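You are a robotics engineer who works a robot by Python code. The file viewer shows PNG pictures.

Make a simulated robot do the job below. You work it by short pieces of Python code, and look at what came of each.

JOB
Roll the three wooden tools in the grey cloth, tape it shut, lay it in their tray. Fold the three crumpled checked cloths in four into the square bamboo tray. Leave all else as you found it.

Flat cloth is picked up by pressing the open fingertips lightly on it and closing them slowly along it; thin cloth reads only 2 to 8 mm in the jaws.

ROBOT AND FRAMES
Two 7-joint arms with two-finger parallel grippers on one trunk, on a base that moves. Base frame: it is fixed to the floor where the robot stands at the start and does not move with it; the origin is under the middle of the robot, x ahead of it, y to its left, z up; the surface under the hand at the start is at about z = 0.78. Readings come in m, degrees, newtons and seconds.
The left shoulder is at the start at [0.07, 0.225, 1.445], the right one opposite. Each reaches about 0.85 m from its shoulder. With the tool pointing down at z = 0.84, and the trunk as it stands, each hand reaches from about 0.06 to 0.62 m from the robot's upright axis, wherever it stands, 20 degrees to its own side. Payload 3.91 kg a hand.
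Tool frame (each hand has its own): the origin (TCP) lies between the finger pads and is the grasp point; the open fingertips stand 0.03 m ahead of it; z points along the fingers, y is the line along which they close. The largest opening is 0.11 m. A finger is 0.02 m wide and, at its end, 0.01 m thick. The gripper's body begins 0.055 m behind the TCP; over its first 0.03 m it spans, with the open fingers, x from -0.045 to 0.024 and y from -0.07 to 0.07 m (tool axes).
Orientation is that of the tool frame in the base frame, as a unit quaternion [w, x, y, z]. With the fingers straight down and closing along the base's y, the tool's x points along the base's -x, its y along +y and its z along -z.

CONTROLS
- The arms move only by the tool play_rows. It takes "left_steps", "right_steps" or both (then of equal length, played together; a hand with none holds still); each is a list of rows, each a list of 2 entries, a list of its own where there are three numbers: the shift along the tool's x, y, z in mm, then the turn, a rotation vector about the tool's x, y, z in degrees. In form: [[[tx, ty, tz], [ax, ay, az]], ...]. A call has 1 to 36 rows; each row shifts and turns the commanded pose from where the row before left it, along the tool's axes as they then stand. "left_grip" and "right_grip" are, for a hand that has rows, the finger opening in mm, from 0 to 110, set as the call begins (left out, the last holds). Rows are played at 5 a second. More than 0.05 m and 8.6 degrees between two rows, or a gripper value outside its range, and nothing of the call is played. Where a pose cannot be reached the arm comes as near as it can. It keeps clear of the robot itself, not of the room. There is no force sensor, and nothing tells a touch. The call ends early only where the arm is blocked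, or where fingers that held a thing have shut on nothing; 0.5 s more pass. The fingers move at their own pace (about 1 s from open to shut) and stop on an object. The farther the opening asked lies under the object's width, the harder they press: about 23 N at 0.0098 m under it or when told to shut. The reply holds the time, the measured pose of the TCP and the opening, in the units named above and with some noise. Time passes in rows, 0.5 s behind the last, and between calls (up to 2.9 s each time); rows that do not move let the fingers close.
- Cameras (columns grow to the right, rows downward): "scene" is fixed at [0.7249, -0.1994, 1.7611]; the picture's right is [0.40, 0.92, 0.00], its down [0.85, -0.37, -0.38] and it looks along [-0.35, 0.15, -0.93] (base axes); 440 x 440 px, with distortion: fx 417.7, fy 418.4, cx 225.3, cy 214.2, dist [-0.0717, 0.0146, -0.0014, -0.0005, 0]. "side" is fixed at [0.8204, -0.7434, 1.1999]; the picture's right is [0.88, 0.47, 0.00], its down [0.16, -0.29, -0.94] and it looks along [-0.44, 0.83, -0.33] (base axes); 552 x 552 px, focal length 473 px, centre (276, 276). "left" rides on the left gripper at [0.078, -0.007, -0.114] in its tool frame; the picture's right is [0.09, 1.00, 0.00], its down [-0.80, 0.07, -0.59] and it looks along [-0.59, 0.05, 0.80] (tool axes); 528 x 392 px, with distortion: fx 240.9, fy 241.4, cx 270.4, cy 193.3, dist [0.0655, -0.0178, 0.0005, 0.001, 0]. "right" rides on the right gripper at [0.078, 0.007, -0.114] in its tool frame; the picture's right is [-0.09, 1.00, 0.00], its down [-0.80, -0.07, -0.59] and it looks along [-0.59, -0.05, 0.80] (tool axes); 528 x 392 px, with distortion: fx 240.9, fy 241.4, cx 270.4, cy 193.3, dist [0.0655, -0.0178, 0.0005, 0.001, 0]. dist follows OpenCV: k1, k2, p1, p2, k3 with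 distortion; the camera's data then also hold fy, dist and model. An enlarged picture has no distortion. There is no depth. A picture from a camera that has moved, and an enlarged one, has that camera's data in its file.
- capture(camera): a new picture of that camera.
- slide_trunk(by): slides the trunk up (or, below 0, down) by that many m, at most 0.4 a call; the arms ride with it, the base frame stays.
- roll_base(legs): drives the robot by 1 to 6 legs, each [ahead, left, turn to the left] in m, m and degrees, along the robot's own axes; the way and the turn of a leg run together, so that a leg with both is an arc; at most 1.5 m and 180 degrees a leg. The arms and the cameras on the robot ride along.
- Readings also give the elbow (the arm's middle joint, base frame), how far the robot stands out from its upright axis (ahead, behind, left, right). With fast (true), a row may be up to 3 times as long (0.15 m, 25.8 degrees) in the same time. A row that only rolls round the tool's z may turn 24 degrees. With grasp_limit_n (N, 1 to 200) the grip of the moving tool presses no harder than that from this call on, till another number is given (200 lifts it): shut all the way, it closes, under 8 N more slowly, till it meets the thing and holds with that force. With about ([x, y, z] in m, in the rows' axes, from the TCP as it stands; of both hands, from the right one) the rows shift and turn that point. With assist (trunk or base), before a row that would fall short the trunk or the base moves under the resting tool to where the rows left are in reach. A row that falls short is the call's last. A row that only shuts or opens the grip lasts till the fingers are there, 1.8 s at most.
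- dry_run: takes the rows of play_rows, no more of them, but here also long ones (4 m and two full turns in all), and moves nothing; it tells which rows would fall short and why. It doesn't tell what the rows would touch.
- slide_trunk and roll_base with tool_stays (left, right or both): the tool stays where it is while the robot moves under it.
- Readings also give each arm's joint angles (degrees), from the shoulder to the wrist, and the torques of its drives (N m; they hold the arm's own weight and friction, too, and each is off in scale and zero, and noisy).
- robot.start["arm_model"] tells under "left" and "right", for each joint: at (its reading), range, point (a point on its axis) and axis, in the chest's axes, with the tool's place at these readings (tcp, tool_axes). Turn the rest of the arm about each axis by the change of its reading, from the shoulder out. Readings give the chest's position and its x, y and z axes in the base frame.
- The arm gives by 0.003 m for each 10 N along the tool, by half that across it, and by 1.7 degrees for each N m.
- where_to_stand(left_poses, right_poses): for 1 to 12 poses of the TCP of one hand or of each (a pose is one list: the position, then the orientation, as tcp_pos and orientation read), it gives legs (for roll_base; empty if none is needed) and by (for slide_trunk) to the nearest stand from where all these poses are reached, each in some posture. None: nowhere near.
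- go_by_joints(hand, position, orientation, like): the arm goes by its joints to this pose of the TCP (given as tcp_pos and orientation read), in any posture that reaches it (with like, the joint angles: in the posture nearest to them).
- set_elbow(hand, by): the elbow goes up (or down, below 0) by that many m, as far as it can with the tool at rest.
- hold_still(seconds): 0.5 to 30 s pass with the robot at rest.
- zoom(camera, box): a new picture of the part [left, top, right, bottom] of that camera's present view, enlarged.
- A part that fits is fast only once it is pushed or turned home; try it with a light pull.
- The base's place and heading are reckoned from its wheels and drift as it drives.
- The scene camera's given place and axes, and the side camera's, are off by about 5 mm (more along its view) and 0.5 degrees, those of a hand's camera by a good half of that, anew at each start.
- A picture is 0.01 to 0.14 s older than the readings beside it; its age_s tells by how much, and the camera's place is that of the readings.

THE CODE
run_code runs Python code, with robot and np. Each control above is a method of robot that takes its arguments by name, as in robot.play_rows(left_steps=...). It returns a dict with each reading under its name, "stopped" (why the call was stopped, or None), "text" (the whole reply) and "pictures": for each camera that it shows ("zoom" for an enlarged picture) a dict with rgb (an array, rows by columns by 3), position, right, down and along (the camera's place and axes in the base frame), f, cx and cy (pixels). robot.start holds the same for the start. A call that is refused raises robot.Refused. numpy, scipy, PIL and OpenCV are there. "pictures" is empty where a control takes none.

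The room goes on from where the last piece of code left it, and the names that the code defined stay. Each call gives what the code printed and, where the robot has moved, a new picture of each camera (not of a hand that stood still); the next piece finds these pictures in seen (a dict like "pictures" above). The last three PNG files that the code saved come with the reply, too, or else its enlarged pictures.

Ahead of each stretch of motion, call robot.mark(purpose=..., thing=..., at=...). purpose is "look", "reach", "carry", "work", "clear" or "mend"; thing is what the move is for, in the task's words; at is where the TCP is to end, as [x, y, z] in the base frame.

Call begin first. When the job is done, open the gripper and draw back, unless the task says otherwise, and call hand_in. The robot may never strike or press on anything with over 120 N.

Request:
begin()

```text
The code runs in /workdir/runs/start0.
time_s: 0.0
left_tcp_pos: [0.4065, 0.1785, 1.0291]
left_orientation: [-0.001, 0.0, 1.0, 0.0]
left_opening: 0.1098
left_joint angles: [75.1, 45.2, -100.9, 106.2, -71.9, -16.1, 149.4]
left_joint torques: [13.96, 1.91, 7.14, 1.6, -0.16, -0.01, -0.08]
left_elbow: [0.287, 0.424, 1.383]
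right_tcp_pos: [0.434, -0.092, 0.9866]
right_orientation: [0.0, -0.001, 1.0, 0.0]
right_opening: 0.1098
right_joint angles: [0.9, -0.1, -20.6, 97.6, 1.3, -98.2, 19.2]
right_joint torques: [8.66, -3.12, -0.25, 7.92, -0.13, -0.01, -0.05]
right_elbow: [0.093, -0.218, 1.145]
trunk travel left (down, up): [-0.94, 0.0]
robot x, y, heading: [0.0003, 0.0036, -0.0]
stands out: [0.48, 0.26, 0.5, 0.28]
chest position: [0.005, 0.0012, 1.4448]
chest axes: [[1.0, 0.0, -0.0035], [0.0, 1.0, -0.0008], [0.0035, 0.0008, 1.0]]
at 0 s; pictures: scene, right, left, side
```

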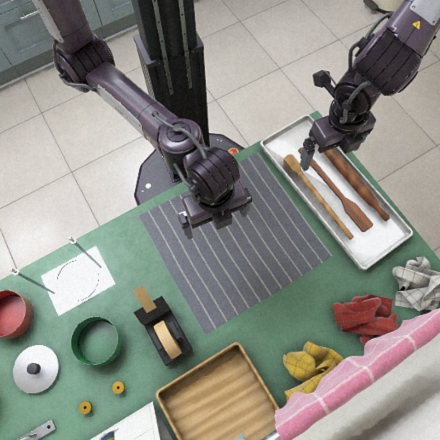

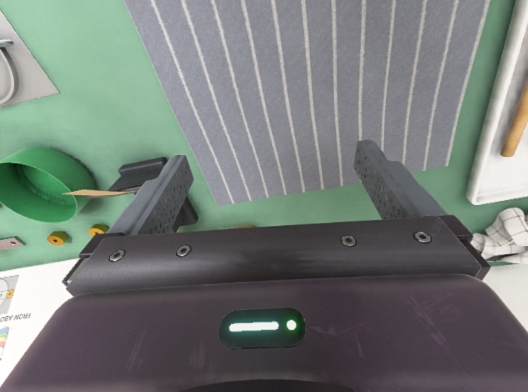

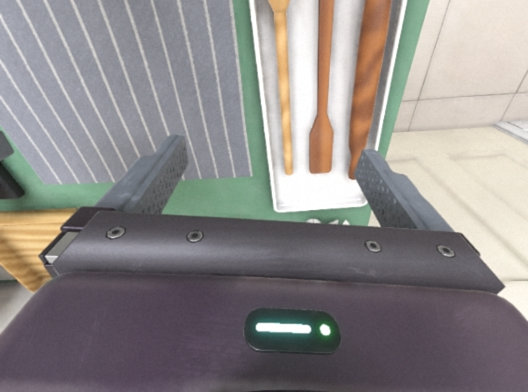

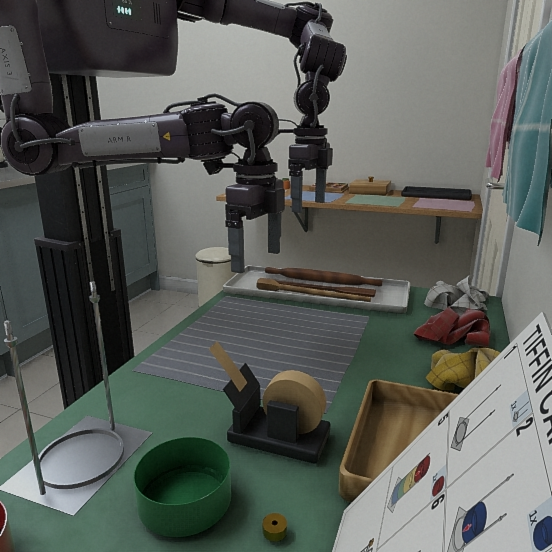

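```python
import numpy as np, cv2, json
from PIL import Image
print(robot.start.keys())
for k,v in robot.start.items():
    if k not in('pictures','text'): print(k, v)
for c,p in robot.start['pictures'].items():
    print(c,{k:(v if k!='rgb' else v.shape) for k,v in p.items()})
def save(img,name):
    Image.fromarray(img).save(name)
z=robot.zoom(camera='scene',box=[120,220,260,380])
print(z['text']); print({k:(v if k!='rgb' else v.shape) for k,v in z['pictures']['zoom'].items()})
z=robot.zoom(camera='side',box=[190,320,350,480])
z=robot.zoom(camera='scene',box=[260,240,440,420])
```

```text
dict_keys(['stopped', 'text', 'time_s', 'left_tcp_pos', 'left_orientation', 'left_opening', 'left_joint angles', 'left_joint torques', 'left_elbow', 'right_tcp_pos', 'right_orientation', 'right_opening', 'right_joint angles', 'right_joint torques', 'right_elbow', 'trunk travel left (down, up)', 'robot x, y, heading', 'stands out', 'chest position', 'chest axes', 'pictures', 'arm_model'])
stopped None
time_s 0.0
left_tcp_pos [0.4065, 0.1785, 1.0291]
left_orientation [-0.001, 0.0, 1.0, 0.0]
left_opening 0.1098
left_joint angles [75.1, 45.2, -100.9, 106.2, -71.9, -16.1, 149.4]
left_joint torques [13.96, 1.91, 7.14, 1.6, -0.16, -0.01, -0.08]
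left_elbow [0.287, 0.424, 1.383]
right_tcp_pos [0.434, -0.092, 0.9866]
right_orientation [0.0, -0.001, 1.0, 0.0]
right_opening 0.1098
right_joint angles [0.9, -0.1, -20.6, 97.6, 1.3, -98.2, 19.2]
right_joint torques [8.66, -3.12, -0.25, 7.92, -0.13, -0.01, -0.05]
right_elbow [0.093, -0.218, 1.145]
trunk travel left (down, up) [-0.94, 0.0]
robot x, y, heading [0.0003, 0.0036, -0.0]
stands out [0.48, 0.26, 0.5, 0.28]
chest position [0.005, 0.0012, 1.4448]
chest axes [[1.0, 0.0, -0.0035], [0.0, 1.0, -0.0008], [0.0035, 0.0008, 1.0]]
arm_model {'left': {'at': [75.09, 45.21, -100.95, 106.16, -71.87, -16.08, 149.4], 'range': [[-66.0, 170.0], [-23.0, 147.0], [-147.0, 147.0], [2.0, 144.0], [-84.0, 84.0], [-115.0, 115.0], [-172.0, 172.0]], 'point': [[0.065, 0.1538, 0.0005], [0.065, 0.2238, 0.0006], [0.1263, 0.2877, -0.0154], [0.2819, 0.4229, -0.0601], [0.4157, 0.1872, -0.1503], [0.3983, 0.1767, -0.2225], [0.3986, 0.1767, -0.2775]], 'axis': [[0.0, -1.0, -0.0008], [0.254, -0.0008, 0.9672], [-0.6814, -0.7099, 0.1784], [-0.3798, 0.1345, -0.9153], [-0.8286, -0.4894, 0.2718], [-0.5091, 0.8607, -0.0022], [-0.0057, -0.0009, 1.0]], 'slides': [False, False, False, False, False, False, False], 'tcp': [0.3994, 0.1768, -0.4125], 'tool_axes': [[-1.0, -0.0002, -0.0057], [-0.0002, 1.0, 0.0009], [0.0057, 0.0009, -1.0]]}, 'right': {'at': [0.88, -0.08, -20.58, 97.56, 1.34, -98.25, 19.19], 'range': [[-66.0, 170.0], [-23.0, 147.0], [-147.0, 147.0], [2.0, 144.0], [-84.0, 84.0], [-115.0, 115.0], [-172.0, 172.0]], 'point': [[0.065, -0.1562, 0.0003], [0.065, -0.2262, 0.0002], [0.0667, -0.226, -0.0897], [0.0893, -0.2185, -0.2993], [0.3559, -0.1183, -0.2765], [0.4259, -0.0939, -0.2652], [0.4263, -0.0938, -0.3202]], 'axis': [[0.0, -1.0, -0.0008], [-0.9998, 0.0, -0.0187], [0.0187, 0.0022, -0.9998], [0.3514, -0.9362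, 0.0045], [0.1417, 0.0484, -0.9887], [0.3297, -0.9441, 0.001], [0.0063, 0.0011, -1.0]], 'slides': [False, False, False, False, False, False, False], 'tcp': [0.4271, -0.0936, -0.4552], 'tool_axes': [[-1.0, -0.001, -0.0063], [-0.001, 1.0, 0.0011], [0.0063, 0.0011, -1.0]]}}
scene {'position': array([ 0.7249, -0.1994,  1.7611]), 'right': array([0.3976, 0.9175, 0.    ]), 'down': array([ 0.849 , -0.3679, -0.3793]), 'along': array([-0.348 ,  0.1508, -0.9253]), 'f': 417.7, 'cx': 225.3, 'cy': 214.2, 'fy': 418.4, 'dist': array([-0.0717,  0.0146, -0.0014, -0.0005,  0.    ]), 'model': 'radial', 'age_s': 0.064, 'rgb': (440, 440, 3)}
right {'position': array([ 0.3566, -0.0849,  1.0997]), 'right': array([ 8.660e-02,  9.962e-01, -1.000e-04]), 'down': array([ 0.8005, -0.0695,  0.5953]), 'along': array([ 0.593 , -0.0515, -0.8035]), 'f': 240.9, 'cx': 270.4, 'cy': 193.3, 'fy': 241.4, 'dist': array([ 0.0655, -0.0178,  0.0005,  0.001 ,  0.    ]), 'model': 'radial', 'age_s': 0.041, 'rgb': (392, 528, 3)}
left {'position': array([0.328 , 0.1716, 1.1426]), 'right': array([-8.850e-02,  9.961e-01, -6.000e-04]), 'down': array([0.8009, 0.0716, 0.5945]), 'along': array([ 0.5922,  0.0521, -0.8041]), 'f': 240.9, 'cx': 270.4, 'cy': 193.3, 'fy': 241.4, 'dist': array([ 0.0655, -0.0178,  0.0005,  0.001 ,  0.    ]), 'model': 'radial', 'age_s': 0.026, 'rgb': (392, 528, 3)}
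side {'position': array([ 0.8204, -0.7434,  1.1999]), 'right': array([0.8837, 0.4681, 0.    ]), 'down': array([ 0.1558, -0.2942, -0.943 ]), 'along': array([-0.4414,  0.8333, -0.3329]), 'f': 473.4, 'cx': 276.0, 'cy': 276.0, 'age_s': 0.088, 'rgb': (552, 552, 3)}
2.71 times; it has an f, cx and cy of its own
{'position': array([ 0.7249, -0.1994,  1.7611]), 'right': array([0.3976, 0.9175, 0.    ]), 'down': array([ 0.849 , -0.3679, -0.3793]), 'along': array([-0.348 ,  0.1508, -0.9253]), 'f': 1130.2, 'cx': 317.1, 'cy': -15.9, 'age_s': 0.064, 'rgb': (440, 440, 3)}
at 0 s; pictures: 002_zoom.png, 003_zoom.png, 004_zoom.png
```

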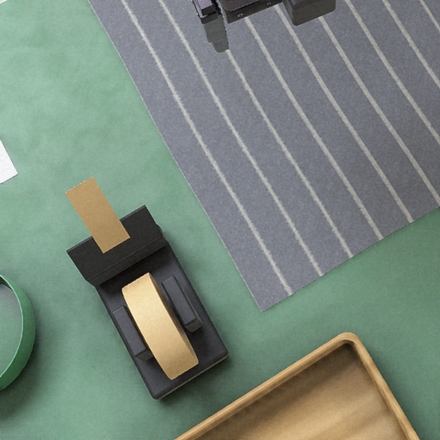

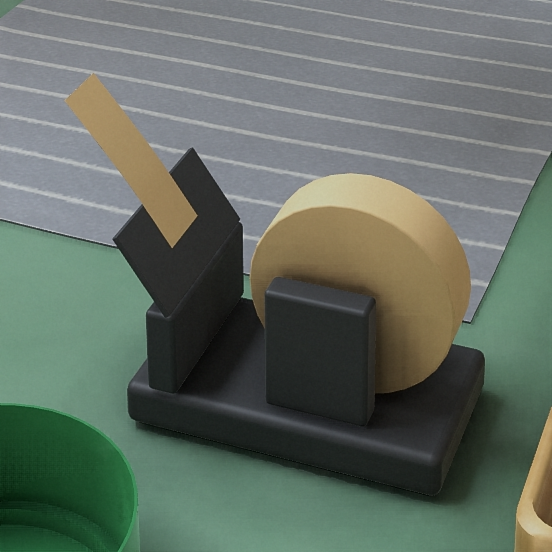

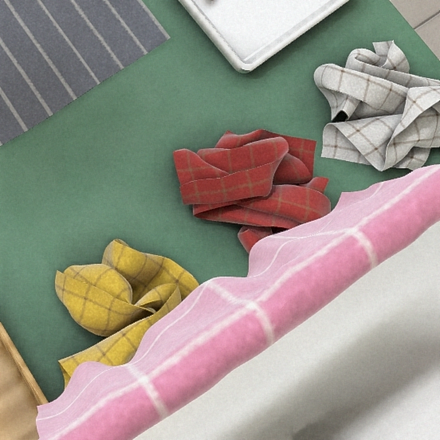

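```python
z1=robot.zoom(camera='scene',box=[250,105,430,285])
z2=robot.zoom(camera='side',box=[210,200,430,340])
z3=robot.zoom(camera='side',box=[372,255,532,415])
```

```text
at 0 s; pictures: 005_zoom.png, 006_zoom.png, 007_zoom.png
```

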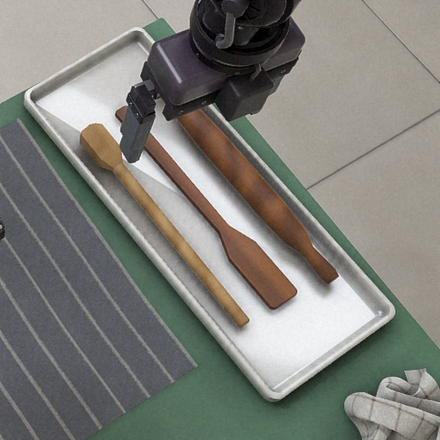

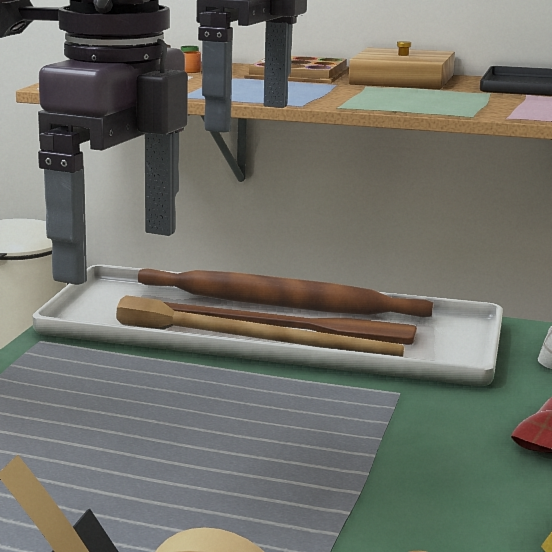

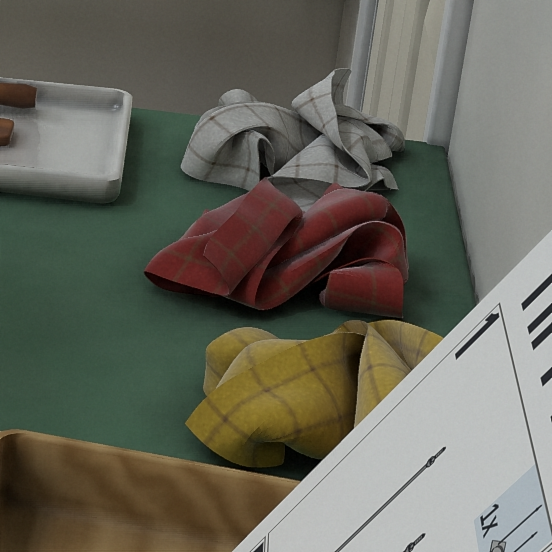

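```python
import numpy as np, cv2
from PIL import Image, ImageDraw
from scipy.spatial.transform import Rotation as Rot
np.set_printoptions(precision=4,suppress=True,linewidth=150)
def camK(p):
    K=np.array([[p['f'],0,p['cx']],[0,p.get('fy',p['f']),p['cy']],[0,0,1.]])
    d=np.array(p.get('dist',np.zeros(5)),float)
    R=np.array([p['right'],p['down'],p['along']],float)
    return K,d,R,np.array(p['position'],float)
def proj(p,X):
    K,d,R,c=camK(p); X=np.atleast_2d(np.array(X,float))
    Y=(X-c)@R.T
    x=Y[:,0]/Y[:,2]; y=Y[:,1]/Y[:,2]; r2=x*x+y*y
    k=1+d[0]*r2+d[1]*r2*r2+d[4]*r2**3
    xd=x*k+2*d[2]*x*y+d[3]*(r2+2*x*x); yd=y*k+d[2]*(r2+2*y*y)+2*d[3]*x*y
    uv=np.stack([K[0,0]*xd+K[0,2],K[1,1]*yd+K[1,2]],1)
    uv[(Y[:,2]<=0.01)|(r2>3.0)]=-1e4
    return uv
def ray(p,uv):
    K,d,R,c=camK(p)
    n=cv2.undistortPoints(np.array([[uv]],float),K,d)[0,0]
    v=np.array([n[0],n[1],1.])@R
    return c,v/np.linalg.norm(v)
def onz(p,uv,z):
    c,v=ray(p,uv); return c+v*(z-c[2])/v[2]
def tri(*obs):
    A=np.zeros((3,3));b=np.zeros(3);rs=[]
    for p,uv in obs:
        c,v=ray(p,uv); M=np.eye(3)-np.outer(v,v); A+=M;b+=M@c; rs.append((M,c))
    X=np.linalg.solve(A,b)
    return X,[round(float(np.linalg.norm(M@(X-c)))*1000,1) for M,c in rs]
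def ortho(p,z,xr,yr,res=0.001,grid=0.05,name=None,marks=()):
    # image: up = +x, left = +y
    xs=np.arange(xr[1],xr[0],-res); ys=np.arange(yr[1],yr[0],-res)
    XX,YY=np.meshgrid(xs,ys,indexing='ij')
    P=np.stack([XX.ravel(),YY.ravel(),np.full(XX.size,z)],1)
    uv=proj(p,P).astype(np.float32)
    img=cv2.remap(p['rgb'],uv[:,0].reshape(XX.shape),uv[:,1].reshape(XX.shape),cv2.INTER_CUBIC)
    raw=img.copy()
    if grid:
        ov=img.copy()
        for x in np.arange(np.ceil(xr[0]/grid)*grid,xr[1],grid):
            r=int(round((xr[1]-x)/res)); cv2.line(ov,(0,r),(img.shape[1],r),(0,255,255),1)
        for y in np.arange(np.ceil(yr[0]/grid)*grid,yr[1],grid):
            c=int(round((yr[1]-y)/res)); cv2.line(ov,(c,0),(c,img.shape[0]),(0,255,255),1)
        img=cv2.addWeighted(ov,0.3,img,0.7,0)
        for x in np.arange(np.ceil(xr[0]/grid)*grid,xr[1],grid):
            r=int(round((xr[1]-x)/res)); cv2.putText(img,'%.2f'%x,(2,r-2),0,0.38,(255,255,0),1,cv2.LINE_AA)
        for y in np.arange(np.ceil(yr[0]/grid)*grid,yr[1],grid):
            c=int(round((yr[1]-y)/res)); cv2.putText(img,'%.2f'%y,(c+2,11),0,0.38,(255,255,0),1,cv2.LINE_AA)
    for m in marks:
        cv2.circle(img,(int(round((yr[1]-m[1])/res)),int(round((xr[1]-m[0])/res))),3,(255,0,255),-1)
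    if name: Image.fromarray(img).save(name)
    return raw
S0=robot.start['pictures']
ortho(S0['scene'],0.78,(0.1,1.0),(-0.8,0.5),0.00125,0.1,'o1.png')
ortho(S0['side'],0.78,(0.1,1.0),(-0.8,0.5),0.00125,0.1,'o2.png')
Z1=z1['pictures']['zoom'];Z2=z2['pictures']['zoom'];Z3=z3['pictures']['zoom']
print(tri((Z1,(198,366)),(Z2,(400,393))))
print(tri((Z1,(17,119)),(Z2,(40,341))))
```

```text
(array([0.5648, 0.1558, 0.7866]), [2.2, 2.2])
(array([0.2323, 0.1098, 0.7882]), [3.3, 3.3])
at 0 s; pictures: o1.png, o2.png
```

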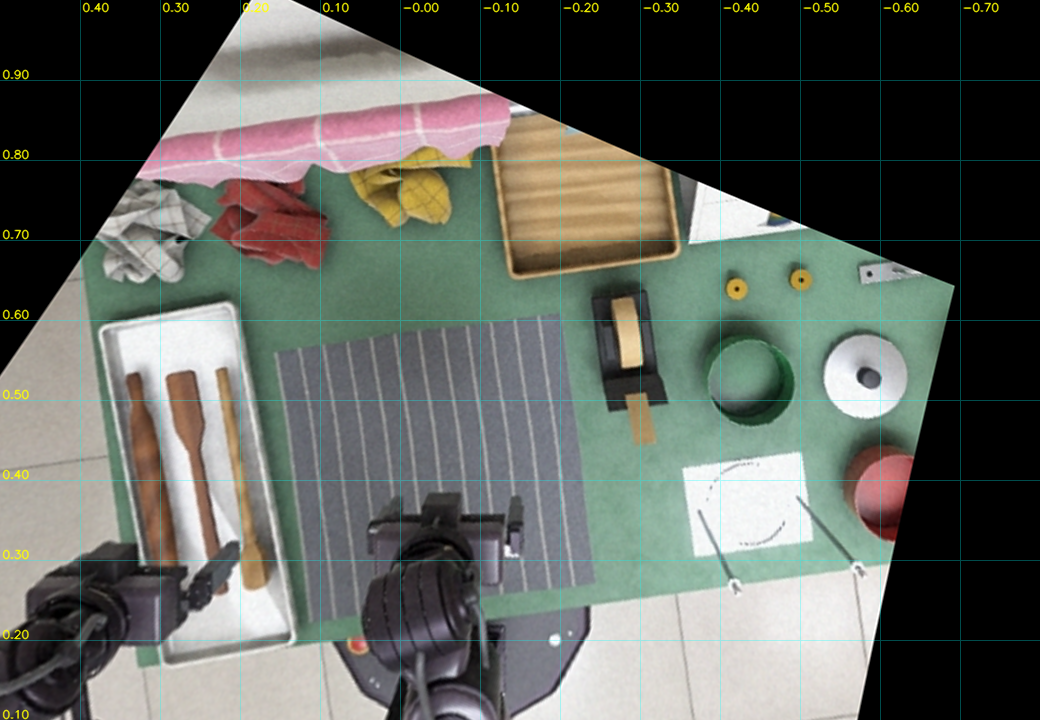

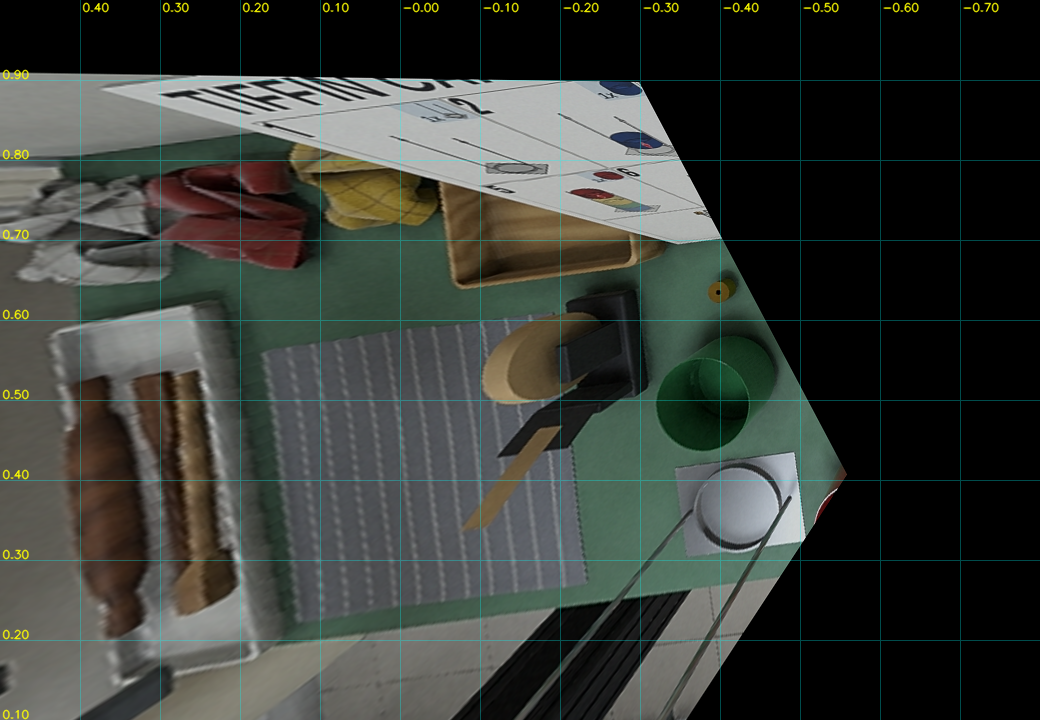

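```python
a=robot.zoom(camera='left',box=[230,0,450,230])
b=robot.zoom(camera='right',box=[40,120,260,260])
c=robot.zoom(camera='right',box=[330,60,528,260])
ZL=a['pictures']['zoom'];ZR=b['pictures']['zoom'];ZR2=c['pictures']['zoom']
for Z in (ZL,ZR,ZR2): print({k:(v if k!='rgb' else v.shape) for k,v in Z.items()})
```

```text
{'position': array([0.328 , 0.1716, 1.1426]), 'right': array([-0.0885,  0.9961, -0.0006]), 'down': array([0.8009, 0.0716, 0.5945]), 'along': array([ 0.5922,  0.0521, -0.8041]), 'f': 423.8, 'cx': 146.4, 'cy': 328.5, 'age_s': 0.026, 'rgb': (393, 528, 3)}
{'position': array([ 0.3566, -0.0849,  1.0997]), 'right': array([ 0.0866,  0.9962, -0.0001]), 'down': array([ 0.8005, -0.0695,  0.5953]), 'along': array([ 0.593 , -0.0515, -0.8035]), 'f': 602.4, 'cx': 553.7, 'cy': 204.5, 'age_s': 0.041, 'rgb': (393, 528, 3)}
{'position': array([ 0.3566, -0.0849,  1.0997]), 'right': array([ 0.0866,  0.9962, -0.0001]), 'down': array([ 0.8005, -0.0695,  0.5953]), 'along': array([ 0.593 , -0.0515, -0.8035]), 'f': 482.0, 'cx': 9.5, 'cy': 260.7, 'age_s': 0.041, 'rgb': (393, 528, 3)}
at 0 s; pictures: 008_zoom.png, 009_zoom.png, 010_zoom.png
```

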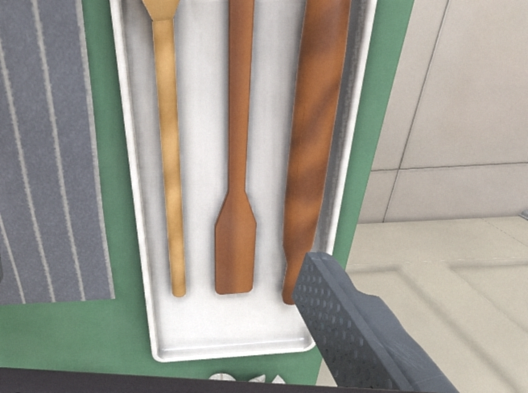

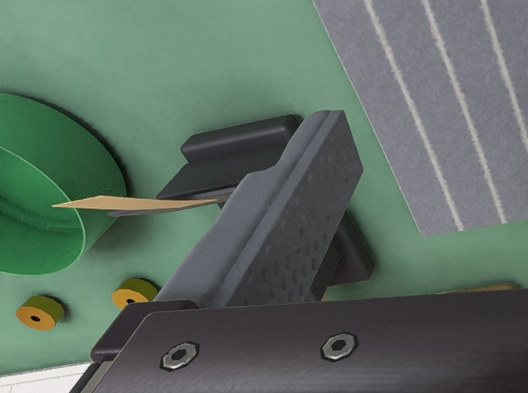

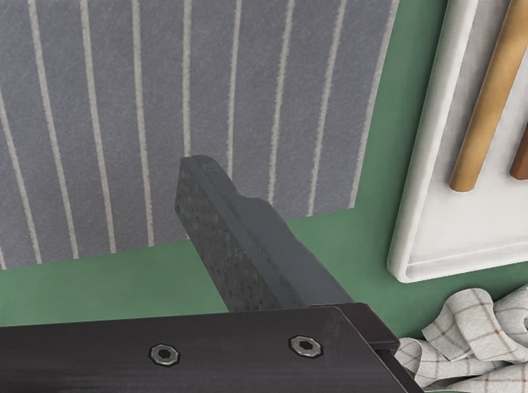

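```python
ZS=robot.zoom(camera='scene',box=[120,220,260,380])['pictures']['zoom']
ZD=robot.zoom(camera='side',box=[190,320,350,480])['pictures']['zoom']
print('corner FL hands',tri((ZL,(115,298)),(ZR2,(354,207))))
print('corner FL all',tri((ZL,(115,298)),(ZR2,(354,207)),(Z1,(198,366)),(Z2,(400,393))))
print('corner FR',tri((ZR,(422,236)),(ZS,(262,310)),(ZD,(471,322))))
print('corner FR',tri((ZR,(422,236)),(ZD,(471,322))))
print('corner FR',tri((ZR,(422,236)),(S0['left'],(47,186))))
for z in (0.78,0.785):
  print(z,[onz(*o,z) for o in ((ZL,(115,298)),(ZR2,(354,207)),(Z1,(198,366)),(Z2,(400,393)))])
  print(z,[onz(*o,z) for o in ((ZR,(422,236)),(ZS,(262,310)),(ZD,(471,322)))])
print('tape tip -y',tri((ZS,(66,191)),(ZD,(66,99)),(ZR,(52,206))))
print('tape tip +y',tri((ZS,(93,178)),(ZD,(93,73)),(ZR,(100,197))))
print('tape root -y',tri((ZS,(103,252)),(ZD,(173,248))))
print('tape root +y',tri((ZS,(130,238)),(ZD,(197,215))))
print('plate top -y',tri((ZS,(67,251)),(ZD,(113,238))))
print('plate top +y',tri((ZS,(145,206)),(ZD,(192,148))))
print('masher end',tri((ZL,(179,294)),(ZR2,(461,187)),(Z1,(243,322)),(Z2,(403,350))))
print('spat end',tri((ZL,(234,293)),(Z1,(284,300)),(Z2,(414,333))))
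print('pin end',tri((Z1,(330,277)),(Z2,(432,308))))
print('masher head',tri((Z1,(92,131)),(Z2,(120,310))))
```

```text
corner FL hands (array([0.5622, 0.16  , 0.7798]), [2.0, 2.0])
corner FL all (array([0.5625, 0.1595, 0.7818]), [3.4, 0.8, 2.4, 4.2])
corner FR (array([ 0.6107, -0.1975,  0.7831]), [1.4, 2.5, 3.1])
corner FR (array([ 0.6116, -0.1962,  0.7824]), [1.9, 1.9])
corner FR (array([ 0.6122, -0.1978,  0.7808]), [1.0, 1.0])
0.78 [array([0.5597, 0.1601, 0.78  ]), array([0.5645, 0.1607, 0.78  ]), array([0.5615, 0.1578, 0.78  ]), array([0.563 , 0.1703, 0.78  ])]
0.78 [array([ 0.6116, -0.1979,  0.78  ]), array([ 0.6087, -0.1994,  0.78  ]), array([ 0.6114, -0.1909,  0.78  ])]
0.785 [array([0.5565, 0.1603, 0.785 ]), array([0.5613, 0.1569, 0.785 ]), array([0.5624, 0.1559, 0.785 ]), array([0.5661, 0.1594, 0.785 ])]
0.785 [array([ 0.6076, -0.1961,  0.785 ]), array([ 0.6093, -0.1994,  0.785 ]), array([ 0.6139, -0.1975,  0.785 ])]
tape tip -y (array([ 0.4847, -0.3005,  0.9053]), [2.8, 2.5, 1.4])
tape tip +y (array([ 0.4824, -0.2787,  0.9053]), [2.2, 2.2, 1.6])
tape root -y (array([ 0.5285, -0.297 ,  0.853 ]), [2.4, 2.4])
tape root +y (array([ 0.526 , -0.274 ,  0.8537]), [1.6, 1.6])
plate top -y (array([ 0.5192, -0.3211,  0.8681]), [1.6, 1.6])
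plate top +y (array([ 0.5109, -0.2531,  0.8688]), [2.0, 2.0])
masher end (array([0.5437, 0.2204, 0.7951]), [3.5, 1.5, 3.9, 5.7])
spat end (array([0.5384, 0.2736, 0.7925]), [2.8, 4.2, 5.0])
pin end (array([0.5409, 0.3209, 0.8052]), [4.8, 4.8])
masher head (array([0.2858, 0.1718, 0.8072]), [0.7, 0.7])
at 0 s; pictures: 011_zoom.png, 012_zoom.png
```

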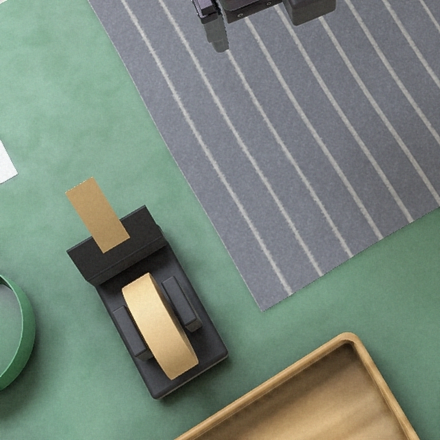

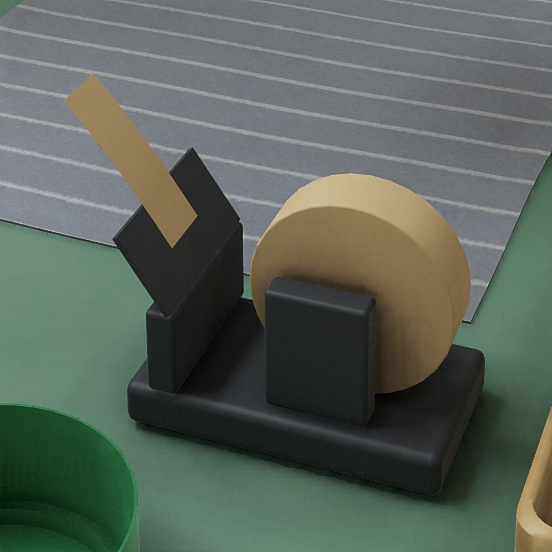

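```python
import time
def zm(cam,box):
    return robot.zoom(camera=cam,box=[int(round(b)) for b in box])['pictures']['zoom']
t=time.time()
A=zm('side',[250,245,330,325]);B=zm('side',[315,245,395,325]);C=zm('side',[410,280,500,370])
print(time.time()-t)
```

```text
1.1808955669403076
at 0 s; pictures: 013_zoom.png, 014_zoom.png, 015_zoom.png
```

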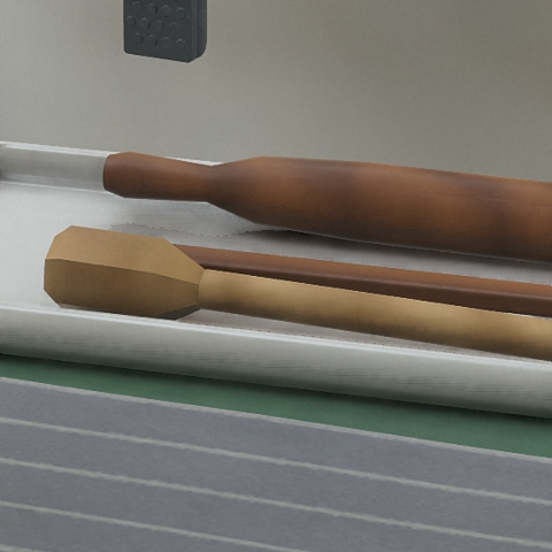

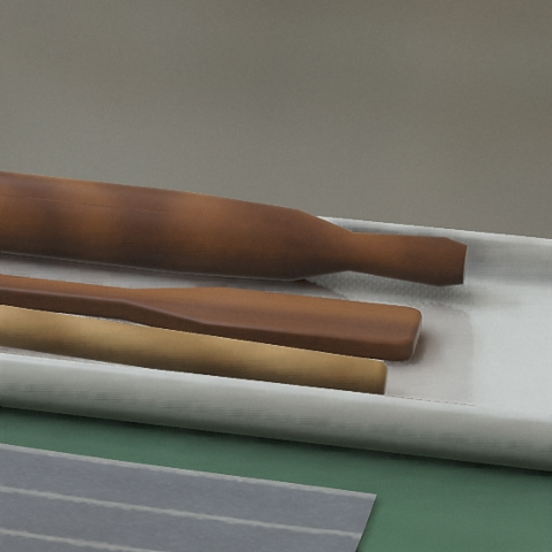

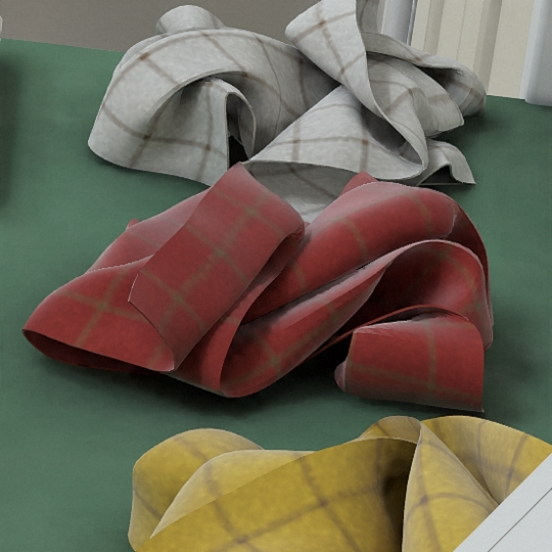

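```python
AL=np.radians(7.8); RT=np.array([[np.cos(AL),-np.sin(AL),0],[np.sin(AL),np.cos(AL),0],[0,0,1]])
def B_(p): return np.array(p,float)@RT.T     # table -> base
def T_(p): return np.array(p,float)@RT       # base -> table
def tonz(p,uv,z): return T_(onz(p,uv,z))
def ttri(*o):
    X,e=tri(*o); return T_(X),e
def tortho(p,z,ur,vr,res=0.001,grid=0.05,name=None,marks=(),gain=1.0):
    us=np.arange(ur[1],ur[0],-res); vs=np.arange(vr[1],vr[0],-res)
    UU,VV=np.meshgrid(us,vs,indexing='ij')
    P=B_(np.stack([UU.ravel(),VV.ravel(),np.full(UU.size,z)],1))
    uv=proj(p,P).astype(np.float32)
    img=cv2.remap(p['rgb'],uv[:,0].reshape(UU.shape),uv[:,1].reshape(UU.shape),cv2.INTER_CUBIC)
    img=np.clip(img.astype(float)*gain,0,255).astype(np.uint8)
    raw=img.copy()
    img=deco(img,ur,vr,res,grid,marks)
    if name: Image.fromarray(img).save(name)
    return raw
def deco(img,ur,vr,res,grid,marks=()):
    img=img.copy()
    if grid:
        ov=img.copy()
        U=np.arange(np.ceil(ur[0]/grid)*grid,ur[1],grid);V=np.arange(np.ceil(vr[0]/grid)*grid,vr[1],grid)
        for x in U:
            r=int(round((ur[1]-x)/res)); cv2.line(ov,(0,r),(img.shape[1],r),(0,255,255),1)
        for y in V:
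            c=int(round((vr[1]-y)/res)); cv2.line(ov,(c,0),(c,img.shape[0]),(0,255,255),1)
        img=cv2.addWeighted(ov,0.25,img,0.75,0)
        for x in U:
            r=int(round((ur[1]-x)/res)); cv2.putText(img,'%.2f'%x,(2,r-2),0,0.38,(255,255,0),1,cv2.LINE_AA)
        for y in V:
            c=int(round((vr[1]-y)/res)); cv2.putText(img,'%.2f'%y,(c+2,11),0,0.38,(255,255,0),1,cv2.LINE_AA)
    for m in marks:
        cv2.circle(img,(int(round((vr[1]-m[1])/res)),int(round((ur[1]-m[0])/res))),3,(255,0,255),-1)
    return img
ur=(0.18,0.68);vr=(0.05,0.33);res=0.0006
i1=deco(tortho(Z1,0.797,ur,vr,res),ur,vr,res,0.02)
i2=deco(tortho(ZL,0.797,ur,vr,res),ur,vr,res,0.02)
Image.fromarray(np.hstack([i1,i2])).save('o1.png')
print('pin near end',tonz(A,(106,172),0.803),'far',tonz(B,(465,263),0.803))
for pt in [(106,172)]:
    c,v=ray(A,pt); c=T_(c);v=T_(v); print(c+v*(0.245-c[1])/v[1])
def onv(p,uv,v0):
    c,v=ray(p,uv); c=T_(c);v=T_(v); return c+v*(v0-c[1])/v[1]
def onu(p,uv,u0):
    c,v=ray(p,uv); c=T_(c);v=T_(v); return c+v*(u0-c[0])/v[0]
print(onv(B,(465,263),0.245),onv(B,(20,173),0.245),onv(B,(20,254),0.245))
print(onv(A,(48,275),0.14),onv(B,(385,378),0.145))
```

```text
pin near end [0.2829 0.2431 0.803 ] far [0.5844 0.2477 0.803 ]
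[0.2821 0.245  0.8023]
[0.5848 0.245  0.804 ] [0.4237 0.245  0.8184] [0.4247 0.245  0.7871]
[0.3013 0.14   0.7999] [0.5739 0.145  0.7977]
at 0 s; pictures: o1.png
```

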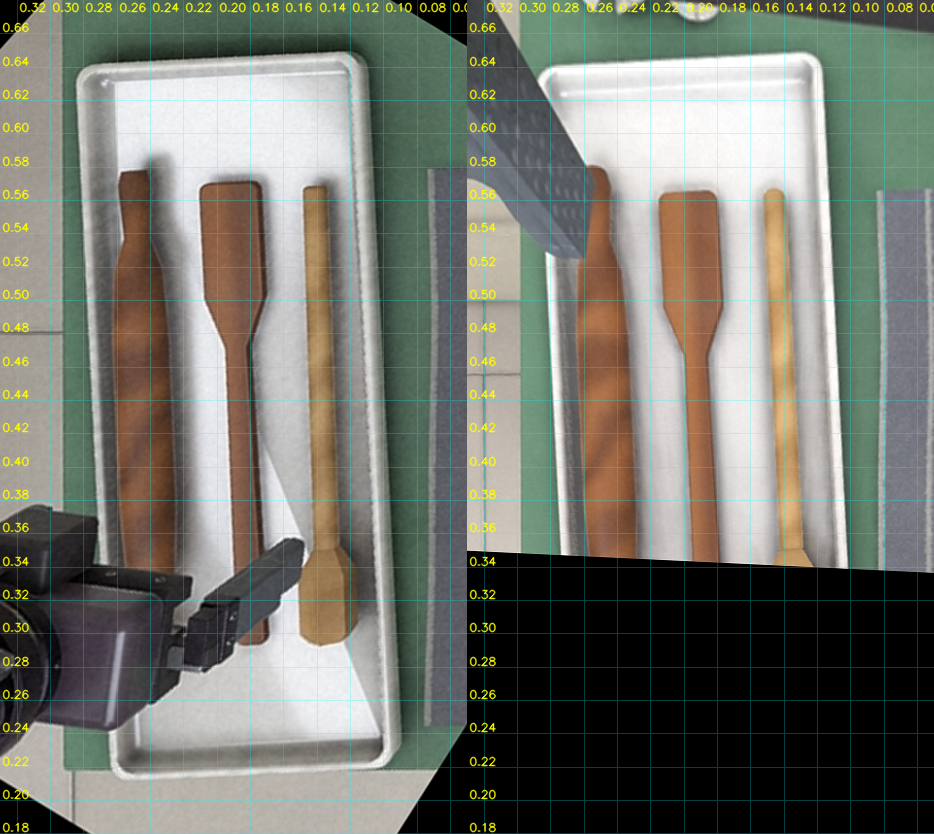

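```python
from scipy.interpolate import PchipInterpolator, CubicHermiteSpline
from scipy.optimize import least_squares
D0=np.diag([-1.,1,-1])
def Rq(q): return Rot.from_quat([q[1],q[2],q[3],q[0]]).as_matrix()
def qR(R):
    q=Rot.from_matrix(R).as_quat(); return [float(q[3]),float(q[0]),float(q[1]),float(q[2])]
def rx(a): return Rot.from_euler('x',a,degrees=True).as_matrix()
def ry(a): return Rot.from_euler('y',a,degrees=True).as_matrix()
def rz(a): return Rot.from_euler('z',a,degrees=True).as_matrix()
# all poses below are in the TABLE frame. roll>0: body leans to the right (-v); pitch>0: fingers point ahead (+u)
def ori(yaw=0,roll=0,pitch=0): return rz(yaw)@rx(roll)@ry(-pitch)@D0
def tip(p,R,d=0.03): return (np.array(p,float)-R[:,2]*d,R)   # pose from fingertip-centre position
def tipof(P): return P[0]+P[1][:,2]*0.03
last=robot.start
def meas(h,r=None):
    r=r or last
    return (T_(r[h+'_tcp_pos']),RT.T@Rq(r[h+'_orientation']))
cmd={h:meas(h) for h in('left','right')}
def sync():
    for h in cmd: cmd[h]=meas(h)
def knots(P0,wps,v,w):
    ts=[0];prev=P0
    for W in wps:
        vv=W[2] if len(W)>2 else v
        d=np.linalg.norm(np.array(W[0])-prev[0]); a=np.degrees(np.linalg.norm(Rot.from_matrix(W[1]@prev[1].T).as_rotvec()))
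        ts.append(ts[-1]+max(d/vv,a/w,0.6)); prev=(np.array(W[0]),W[1])
    return np.diff(ts)
def spline(P0,wps,dts):
    dts=np.array(dts,float).copy(); dts[0]+=0.5; dts[-1]+=0.5
    ts=np.r_[0,np.cumsum(dts)]; ts/=ts[-1]
    Rs=[P0[1]]+[W[1] for W in wps]
    Rm=Rot.from_matrix(np.array(Rs)).mean().as_matrix()
    Y=np.array([np.r_[p,Rot.from_matrix(R@Rm.T).as_rotvec()] for p,R in zip([P0[0]]+[W[0] for W in wps],Rs)])
    if len(ts)==2:
        def f(t):
            a=0.25; s=(t*t/(2*a) if t<a else (1-a-(1-t)**2/(2*a) if t>1-a else t-a/2))/(1-a)
            y=Y[0]+(Y[1]-Y[0])*s; return (y[:3],Rot.from_rotvec(y[3:]).as_matrix()@Rm)
        return f,dts.sum()
    dY=PchipInterpolator(ts,Y).derivative()(ts); dY[0]=(Y[1]-Y[0])/(ts[1]-ts[0])*0.4; dY[-1]=(Y[-1]-Y[-2])/(ts[-1]-ts[-2])*0.3
    S=CubicHermiteSpline(ts,Y,dY)
    def f(t):
        y=S(t); return (y[:3],Rot.from_rotvec(y[3:]).as_matrix()@Rm)
    return f,dts.sum()
def rows_of(P0,Ps):
    rows=[];p,R=P0
    for q,Q in Ps:
        rows.append([[round(float(x),3) for x in R.T@(q-p)*1000],[round(float(x),3) for x in np.degrees(Rot.from_matrix(R.T@Q).as_rotvec())]]); p,R=q,Q
    return rows
def okrows(rows,lin=49,ang=8.5): return all(np.linalg.norm(r[0])<=lin and (np.linalg.norm(r[1])<=ang or (np.linalg.norm(r[1][:2])<0.01 and abs(r[1][2])<23 and np.linalg.norm(r[0])<0.01)) for r in rows)
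def plan(L=None,R=None,v=0.038,w=7.0,start=None,nmin=1):
    start=start or cmd
    W={h:x for h,x in(('left',L),('right',R)) if x}
    K={h:knots(start[h],W[h],v,w) for h in W}
    if len(W)==2 and len(L)==len(R):
        k=np.maximum(K['left'],K['right']); K={h:k for h in W}
    F={h:spline(start[h],W[h],K[h]) for h in W}
    n=max(nmin,int(np.ceil(max(F[h][1] for h in W))))
    while True:
        Ps={h:[F[h][0]((i+1)/n) for i in range(n)] for h in W}
        if all(okrows(rows_of(start[h],Ps[h])) for h in W): return Ps
        n+=1
def status(r=None):
    r=r or last
    for h in('left','right'):
        P=meas(h,r); e=(P[0]-cmd[h][0])*1000; a=np.degrees(Rot.from_matrix(P[1]@cmd[h][1].T).as_rotvec())
        print(' ',h,'tip',tipof(P),'err mm',np.round(e,1),'deg',np.round(a,1),'open %.1f'%(r[h+'_opening']*1000),'elb',np.round(T_(r[h+'_elbow']),2),'q',np.round(r[h+'_joint angles']).astype(int))
    print('  t',r['time_s'],'chest',r['chest position'],'stopped',r['stopped'])
def play(Ps,lg=None,rg=None,quiet=False,**kw):
    global last
    n=len(next(iter(Ps.values()))); k=int(np.ceil(n/36)); step=int(np.ceil(n/k))
    for i in range(0,n,step):
        args={h+'_steps':rows_of(cmd[h],Ps[h][i:i+step]) for h in Ps}
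        if i==0:
            if lg is not None: args['left_grip']=lg
            if rg is not None: args['right_grip']=rg
        last=robot.play_rows(**args,**kw)
        for h in Ps: cmd[h]=Ps[h][i:i+step][-1]
        if last['stopped']:
            print('STOPPED',last['text']); sync(); raise RuntimeError('stopped')
    if not quiet: status()
    return last
def go(L=None,R=None,lg=None,rg=None,v=0.038,w=7.0,nmin=1,**kw): return play(plan(L,R,v,w,nmin=nmin),lg,rg,**kw)
def grip(lg=None,rg=None,n=1,**kw):
    Ps={h:[cmd[h]]*n for h,g in(('left',lg),('right',rg)) if g is not None}
    return play(Ps,lg,rg,**kw)
def dry(Ps,full=False):
    n=len(next(iter(Ps.values()))); idx=sorted(set(np.linspace(0,n-1,min(n,36)).round().astype(int)))
    r=robot.dry_run(**{h+'_steps':rows_of(cmd[h],[Ps[h][i] for i in idx]) for h in Ps}); print(r['text']); return r
def mark(purpose,thing,P): robot.mark(purpose=purpose,thing=thing,at=[round(float(x),4) for x in B_(P[0])])
AM=robot.start['arm_model']
def fk(h,q,chest=None):
    m=AM[h]; R=np.eye(3);t=np.zeros(3);pts=[]
    for i in range(7):
        p=R@np.array(m['point'][i])+t; a=R@np.array(m['axis'][i]); pts.append(p)
        Q=Rot.from_rotvec(a/np.linalg.norm(a)*np.radians(q[i]-m['at'][i])).as_matrix()
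        R=Q@R; t=Q@(t-p)+p
    c=np.array(chest if chest is not None else last['chest position']); C=np.array(last['chest axes']).T
    f=lambda p:T_(C@p+c)
    return f(R@np.array(m['tcp'])+t),RT.T@C@R@np.array(m['tool_axes']).T,np.array([f(p) for p in pts])
def ik(h,P,q0,chest=None):
    lo,hi=np.array(AM[h]['range']).T; q0=np.clip(np.array(q0,float),lo+3.1,hi-3.1)
    def res(q):
        p,R,_=fk(h,q,chest); return np.r_[(p-P[0])*1000,np.degrees(Rot.from_matrix(R@P[1].T).as_rotvec())*3,(q-q0)*0.01]
    s=least_squares(res,q0,bounds=(lo+3,hi-3)); return s.x,np.linalg.norm(s.fun[:6])
for h in cmd: print(h,fk(h,last[h+'_joint angles'])[0],cmd[h][0])
for dz in (0,-0.12,-0.2):
    ch=np.array(last['chest position'])+[0,0,dz]; print('dz',dz)
    for h,P in [('left',tip((0.45,0.19,0.79),ori())),('left',tip((0.51,0.06,0.78),ori())),('right',tip((0.31,0.06,0.78),ori())),('left',tip((0.51,-0.15,0.79),ori(0,40))),('right',tip((0.31,-0.15,0.79),ori(0,40))),('right',tip((0.51,-0.15,0.79),ori(0,40))),('left',tip((0.31,-0.15,0.79),ori(0,40))),('right',tip((0.41,-0.1,0.79),ori(0,-20))),('right',tip((0.41,-0.13,0.82),ori(0,75)))]:
        q,e=ik(h,P,last[h+'_joint angles'],ch); print(h,tipof(P),np.round(q).astype(int),round(e,1),np.round(fk(h,q,ch)[2][3],2))
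print(robot.dry_run(left_steps=rows_of(cmd['left'],[tip((0.45,0.19,0.79),ori(3))]))['text'])
```

```text
left [0.4234 0.121  1.0311] [0.427  0.1217 1.0291]
right [ 0.4143 -0.15    0.9886] [ 0.4175 -0.15    0.9866]
dz 0
left [0.45 0.19 0.79] [  56   35 -111   67  -42  -11  131] 0.0 [0.33 0.34 1.3 ]
left [0.51 0.06 0.78] [  55    5 -114   32  -47    1  133] 0.0 [0.34 0.19 1.27]
right [0.31 0.06 0.78] [  3 -11 -51  57  14 -67  31] 0.0 [ 0.07 -0.16  1.15]
left [ 0.51 -0.15  0.79] [ 36 -20 -59  22  -8 -68  67] 109.3 [0.25 0.07 1.23]
right [ 0.31 -0.15  0.79] [  3 -20  48  64 -51 -80  -4] 0.0 [ 0.08 -0.15  1.16]
right [ 0.51 -0.15  0.79] [ 41  -4  46   7   0 -60 -37] 13.5 [ 0.25 -0.26  1.23]
left [ 0.31 -0.15  0.79] [ 20 -20 -68  36  -6 -85  79] 63.8 [0.19 0.08 1.19]
right [ 0.41 -0.1   0.79] [ 19  -5 -53  48  12 -77  32] 0.0 [ 0.15 -0.21  1.17]
right [ 0.41 -0.13  0.82] [ 33   1  75   7   0 -85 -57] 17.7 [ 0.2  -0.28  1.2 ]
dz -0.12
left [0.45 0.19 0.79] [  67   48 -106   91  -57  -16  138] 0.0 [0.32 0.4  1.24]
left [0.51 0.06 0.78] [  67   22 -104   66  -62  -11  142] 0.0 [0.37 0.27 1.21]
right [0.31 0.06 0.78] [  2  -3 -57  85  11 -89  38] 0.0 [ 0.06 -0.2   1.03]
left [ 0.51 -0.15  0.79] [ 40 -20 -55  34  -9 -90  64] 71.3 [0.27 0.07 1.12]
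right [ 0.31 -0.15  0.79] [  -5  -20   12   91   71 -110  -92] 0.0 [ 0.05 -0.13  1.04]
right [ 0.51 -0.15  0.79] [ 43 -20  47  40  63 -81 -90] 0.1 [ 0.26 -0.17  1.13]
left [ 0.31 -0.15  0.79] [  55  -20 -104   49  -81  -27  169] 85.8 [0.3  0.06 1.16]
right [ 0.41 -0.1   0.79] [ 17   4 -52  79   4 -99  36] 0.0 [ 0.13 -0.25  1.04]
right [ 0.41 -0.13  0.82] [  33    4   87    5  -81 -102   23] 6.9 [ 0.2  -0.29  1.08]
dz -0.2
left [0.45 0.19 0.79] [  75   54 -101  102  -68  -14  144] 0.0 [0.31 0.42 1.19]
left [0.51 0.06 0.78] [  75   27 -100   79  -71  -10  149] 0.0 [0.38 0.3  1.17]
right [0.31 0.06 0.78] [   3   -3  -57   97    6 -102   43] 0.0 [ 0.07 -0.2   0.95]
left [ 0.51 -0.15  0.79] [  42  -20  -54   42   -2 -103   55] 55.5 [0.27 0.07 1.05]
right [ 0.31 -0.15  0.79] [ -14  -20    4  113   51 -112  -64] 13.9 [ 0.   -0.13  0.97]
right [ 0.51 -0.15  0.79] [  29  -20   19   66   51 -106  -65] 0.0 [ 0.2  -0.16  1.01]
left [ 0.31 -0.15  0.79] [  75  -20 -113   61  -81    2  169] 98.0 [0.35 0.06 1.17]
right [ 0.41 -0.1   0.79] [  17    5  -48   91   -1 -111   38] 0.0 [ 0.14 -0.26  0.96]
right [ 0.41 -0.13  0.82] [  36  -20   57   48   39 -112  -78] 83.9 [ 0.23 -0.17  1.02]
every row is in reach
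at 0 s; pictures: scene, side
```

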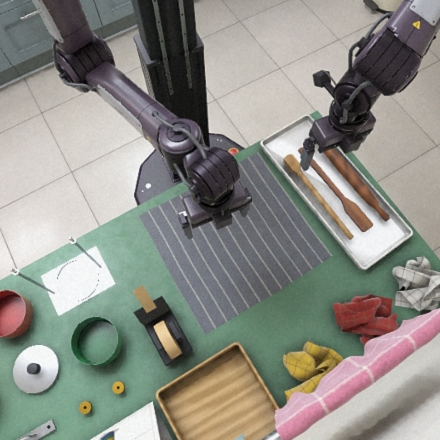

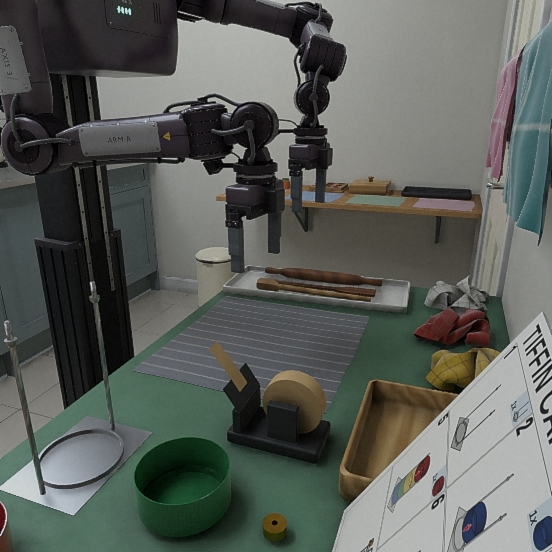

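```python
for dz in (-0.1,-0.15,-0.2):
    ch=np.array(last['chest position'])+[0,0,dz]; print('dz',dz)
    for h,P in [('left',tip((0.43,-0.135,0.783),ori())),('left',tip((0.31,-0.255,0.78),ori(0,-15))),('left',tip((0.51,-0.255,0.78),ori(0,-15))),('left',tip((0.31,-0.255,0.78),ori(0,0))),('right',tip((0.51,-0.255,0.78),ori(0,0))),('right',tip((0.51,-0.07,0.79),ori(0,-35))),('right',tip((0.31,-0.07,0.79),ori(0,-35))),('left',tip((0.41,-0.12,0.79),ori(0,15))),('left',tip((0.41,-0.08,0.82),ori(0,-70))),('right',tip((0.41,-0.08,0.82),ori(0,-60)))]:
        q,e=ik(h,P,last[h+'_joint angles'],ch); print(h,tipof(P),np.round(q).astype(int),round(e,1),np.round(fk(h,q,ch)[2][3],2))
```

```text
dz -0.1
left [ 0.43  -0.135  0.783] [  61  -10 -103   45  -64  -15  153] 0.0 [0.34 0.11 1.2 ]
left [ 0.31  -0.255  0.78 ] [  52  -14 -101   56  -51  -25  158] 0.0 [0.31 0.09 1.16]
left [ 0.51  -0.255  0.78 ] [ 43 -20 -41  23 -31 -44  80] 27.7 [0.28 0.07 1.15]
left [ 0.31  -0.255  0.78 ] [ 21 -20 -57  51 -27 -75  93] 9.9 [0.19 0.08 1.09]
right [ 0.51  -0.255  0.78 ] [ 19   0  -5  63  -8 -82   5] 0.0 [ 0.16 -0.24  1.07]
right [ 0.51 -0.07  0.79] [ 41 -20 -58  24  -6 -86  49] 9.7 [ 0.24 -0.14  1.14]
right [ 0.31 -0.07  0.79] [  18    4  -74   76    4 -109   56] 0.0 [ 0.13 -0.25  1.06]
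left [ 0.41 -0.12  0.79] [ 47 -20 -63  26 -73 -62 131] 0.0 [0.29 0.07 1.16]
left [ 0.41 -0.08  0.82] [ 34  36 -86  73 -11  31 120] 0.0 [0.26 0.35 1.13]
right [ 0.41 -0.08  0.82] [  34  -20  -79   31    0 -111   55] 4.8 [ 0.21 -0.13  1.12]
dz -0.15
left [ 0.43  -0.135  0.783] [  67   -6 -101   56  -70  -15  160] 0.0 [0.36 0.13 1.17]
left [ 0.31  -0.255  0.78 ] [ 57 -12 -98  65 -58 -26 165] 0.0 [0.33 0.1  1.13]
left [ 0.51  -0.255  0.78 ] [ 47 -20 -40  26 -41 -50  89] 15.1 [0.29 0.07 1.12]
left [ 0.31  -0.255  0.78 ] [ 16 -20 -54  63 -18 -86  82] 7.7 [0.17 0.08 1.03]
right [ 0.51  -0.255  0.78 ] [ 18  -1  -4  73  -8 -91   4] 0.0 [ 0.15 -0.24  1.02]
right [ 0.51 -0.07  0.79] [ 40 -17 -59  35   5 -97  37] 0.0 [ 0.24 -0.15  1.09]
right [ 0.31 -0.07  0.79] [  16    8  -71   88    0 -112   57] 17.4 [ 0.13 -0.27  1.01]
left [ 0.41 -0.12  0.79] [  68  -20 -110   43  -81   -9  165] 2.5 [0.33 0.06 1.19]
left [ 0.41 -0.08  0.82] [ 38  42 -87  85 -10  26 125] 0.0 [0.27 0.38 1.11]
right [ 0.41 -0.08  0.82] [  36  -20  -78   33    0 -112   52] 33.0 [ 0.22 -0.14  1.08]
dz -0.2
left [ 0.43  -0.135  0.783] [ 72  -4 -98  64 -76 -13 166] 0.0 [0.37 0.14 1.15]
left [ 0.31  -0.255  0.78 ] [ 58 -10 -91  72 -67 -30 169] 0.0 [0.33 0.11 1.09]
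left [ 0.51  -0.255  0.78 ] [ 52 -20 -41  28 -53 -51 102] 7.6 [0.31 0.07 1.09]
left [ 0.31  -0.255  0.78 ] [ 53 -20 -82  57 -81 -39 167] 15.7 [0.3  0.06 1.08]
right [ 0.51  -0.255  0.78 ] [ 18  -2  -3  80  -6 -99   2] 0.0 [ 0.15 -0.24  0.97]
right [ 0.51 -0.07  0.79] [  40  -13  -57   49    2 -107   38] 0.0 [ 0.24 -0.18  1.03]
right [ 0.31 -0.07  0.79] [  15   13  -69  101    0 -112   55] 41.5 [ 0.12 -0.29  0.96]
left [ 0.41 -0.12  0.79] [  79  -20 -116   51  -81    5  169] 9.9 [0.35 0.06 1.18]
left [ 0.41 -0.08  0.82] [ 42  48 -88  95 -11  22 129] 0.0 [0.27 0.4  1.08]
right [ 0.41 -0.08  0.82] [  39  -20  -77   35    1 -112   49] 70.7 [ 0.23 -0.14  1.03]
at 0 s; pictures: none, as the robot has not moved
```

```python
PL=tip((0.45,0.189,1.0),ori(2.8)); PR=tip((0.47,-0.32,1.09),ori())
mark('reach','wooden spatula',tip((0.45,0.189,0.87),ori(2.8)))
go([PL],[PR],lg=34,rg=50)
last=robot.slide_trunk(by=-0.13); sync(); status()
```

```text
left tip [0.435  0.1484 1.0003] err mm [-15.  -40.8   0.3] deg [ 0.2  0.1 -6.5] open 33.8 elb [0.33 0.4  1.39] q [  75   49 -100  106  -72  -16  149]
  right tip [ 0.4278 -0.1872  0.9857] err mm [ -42.3  132.7 -104.3] deg [ 0.2 -0.1 -6.3] open 50.2 elb [ 0.07 -0.2   1.15] q [   2   -6   -6  100  -26 -103   29]
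  t 2.4 chest [0.0049, 0.0013, 1.445] stopped None
  left tip [0.4347 0.1483 0.8709] err mm [0. 0. 0.] deg [0. 0. 0.] open 33.8 elb [0.33 0.4  1.26] q [  75   49 -101  106  -72  -15  149]
  right tip [ 0.4272 -0.1866  0.8565] err mm [0. 0. 0.] deg [0. 0. 0.] open 50.2 elb [ 0.07 -0.2   1.02] q [   2   -7   -5  100  -27 -104   30]
  t 4.5 chest [0.0043, 0.0012, 1.3146] stopped None
at 5 s; pictures: scene, right, left, side
```

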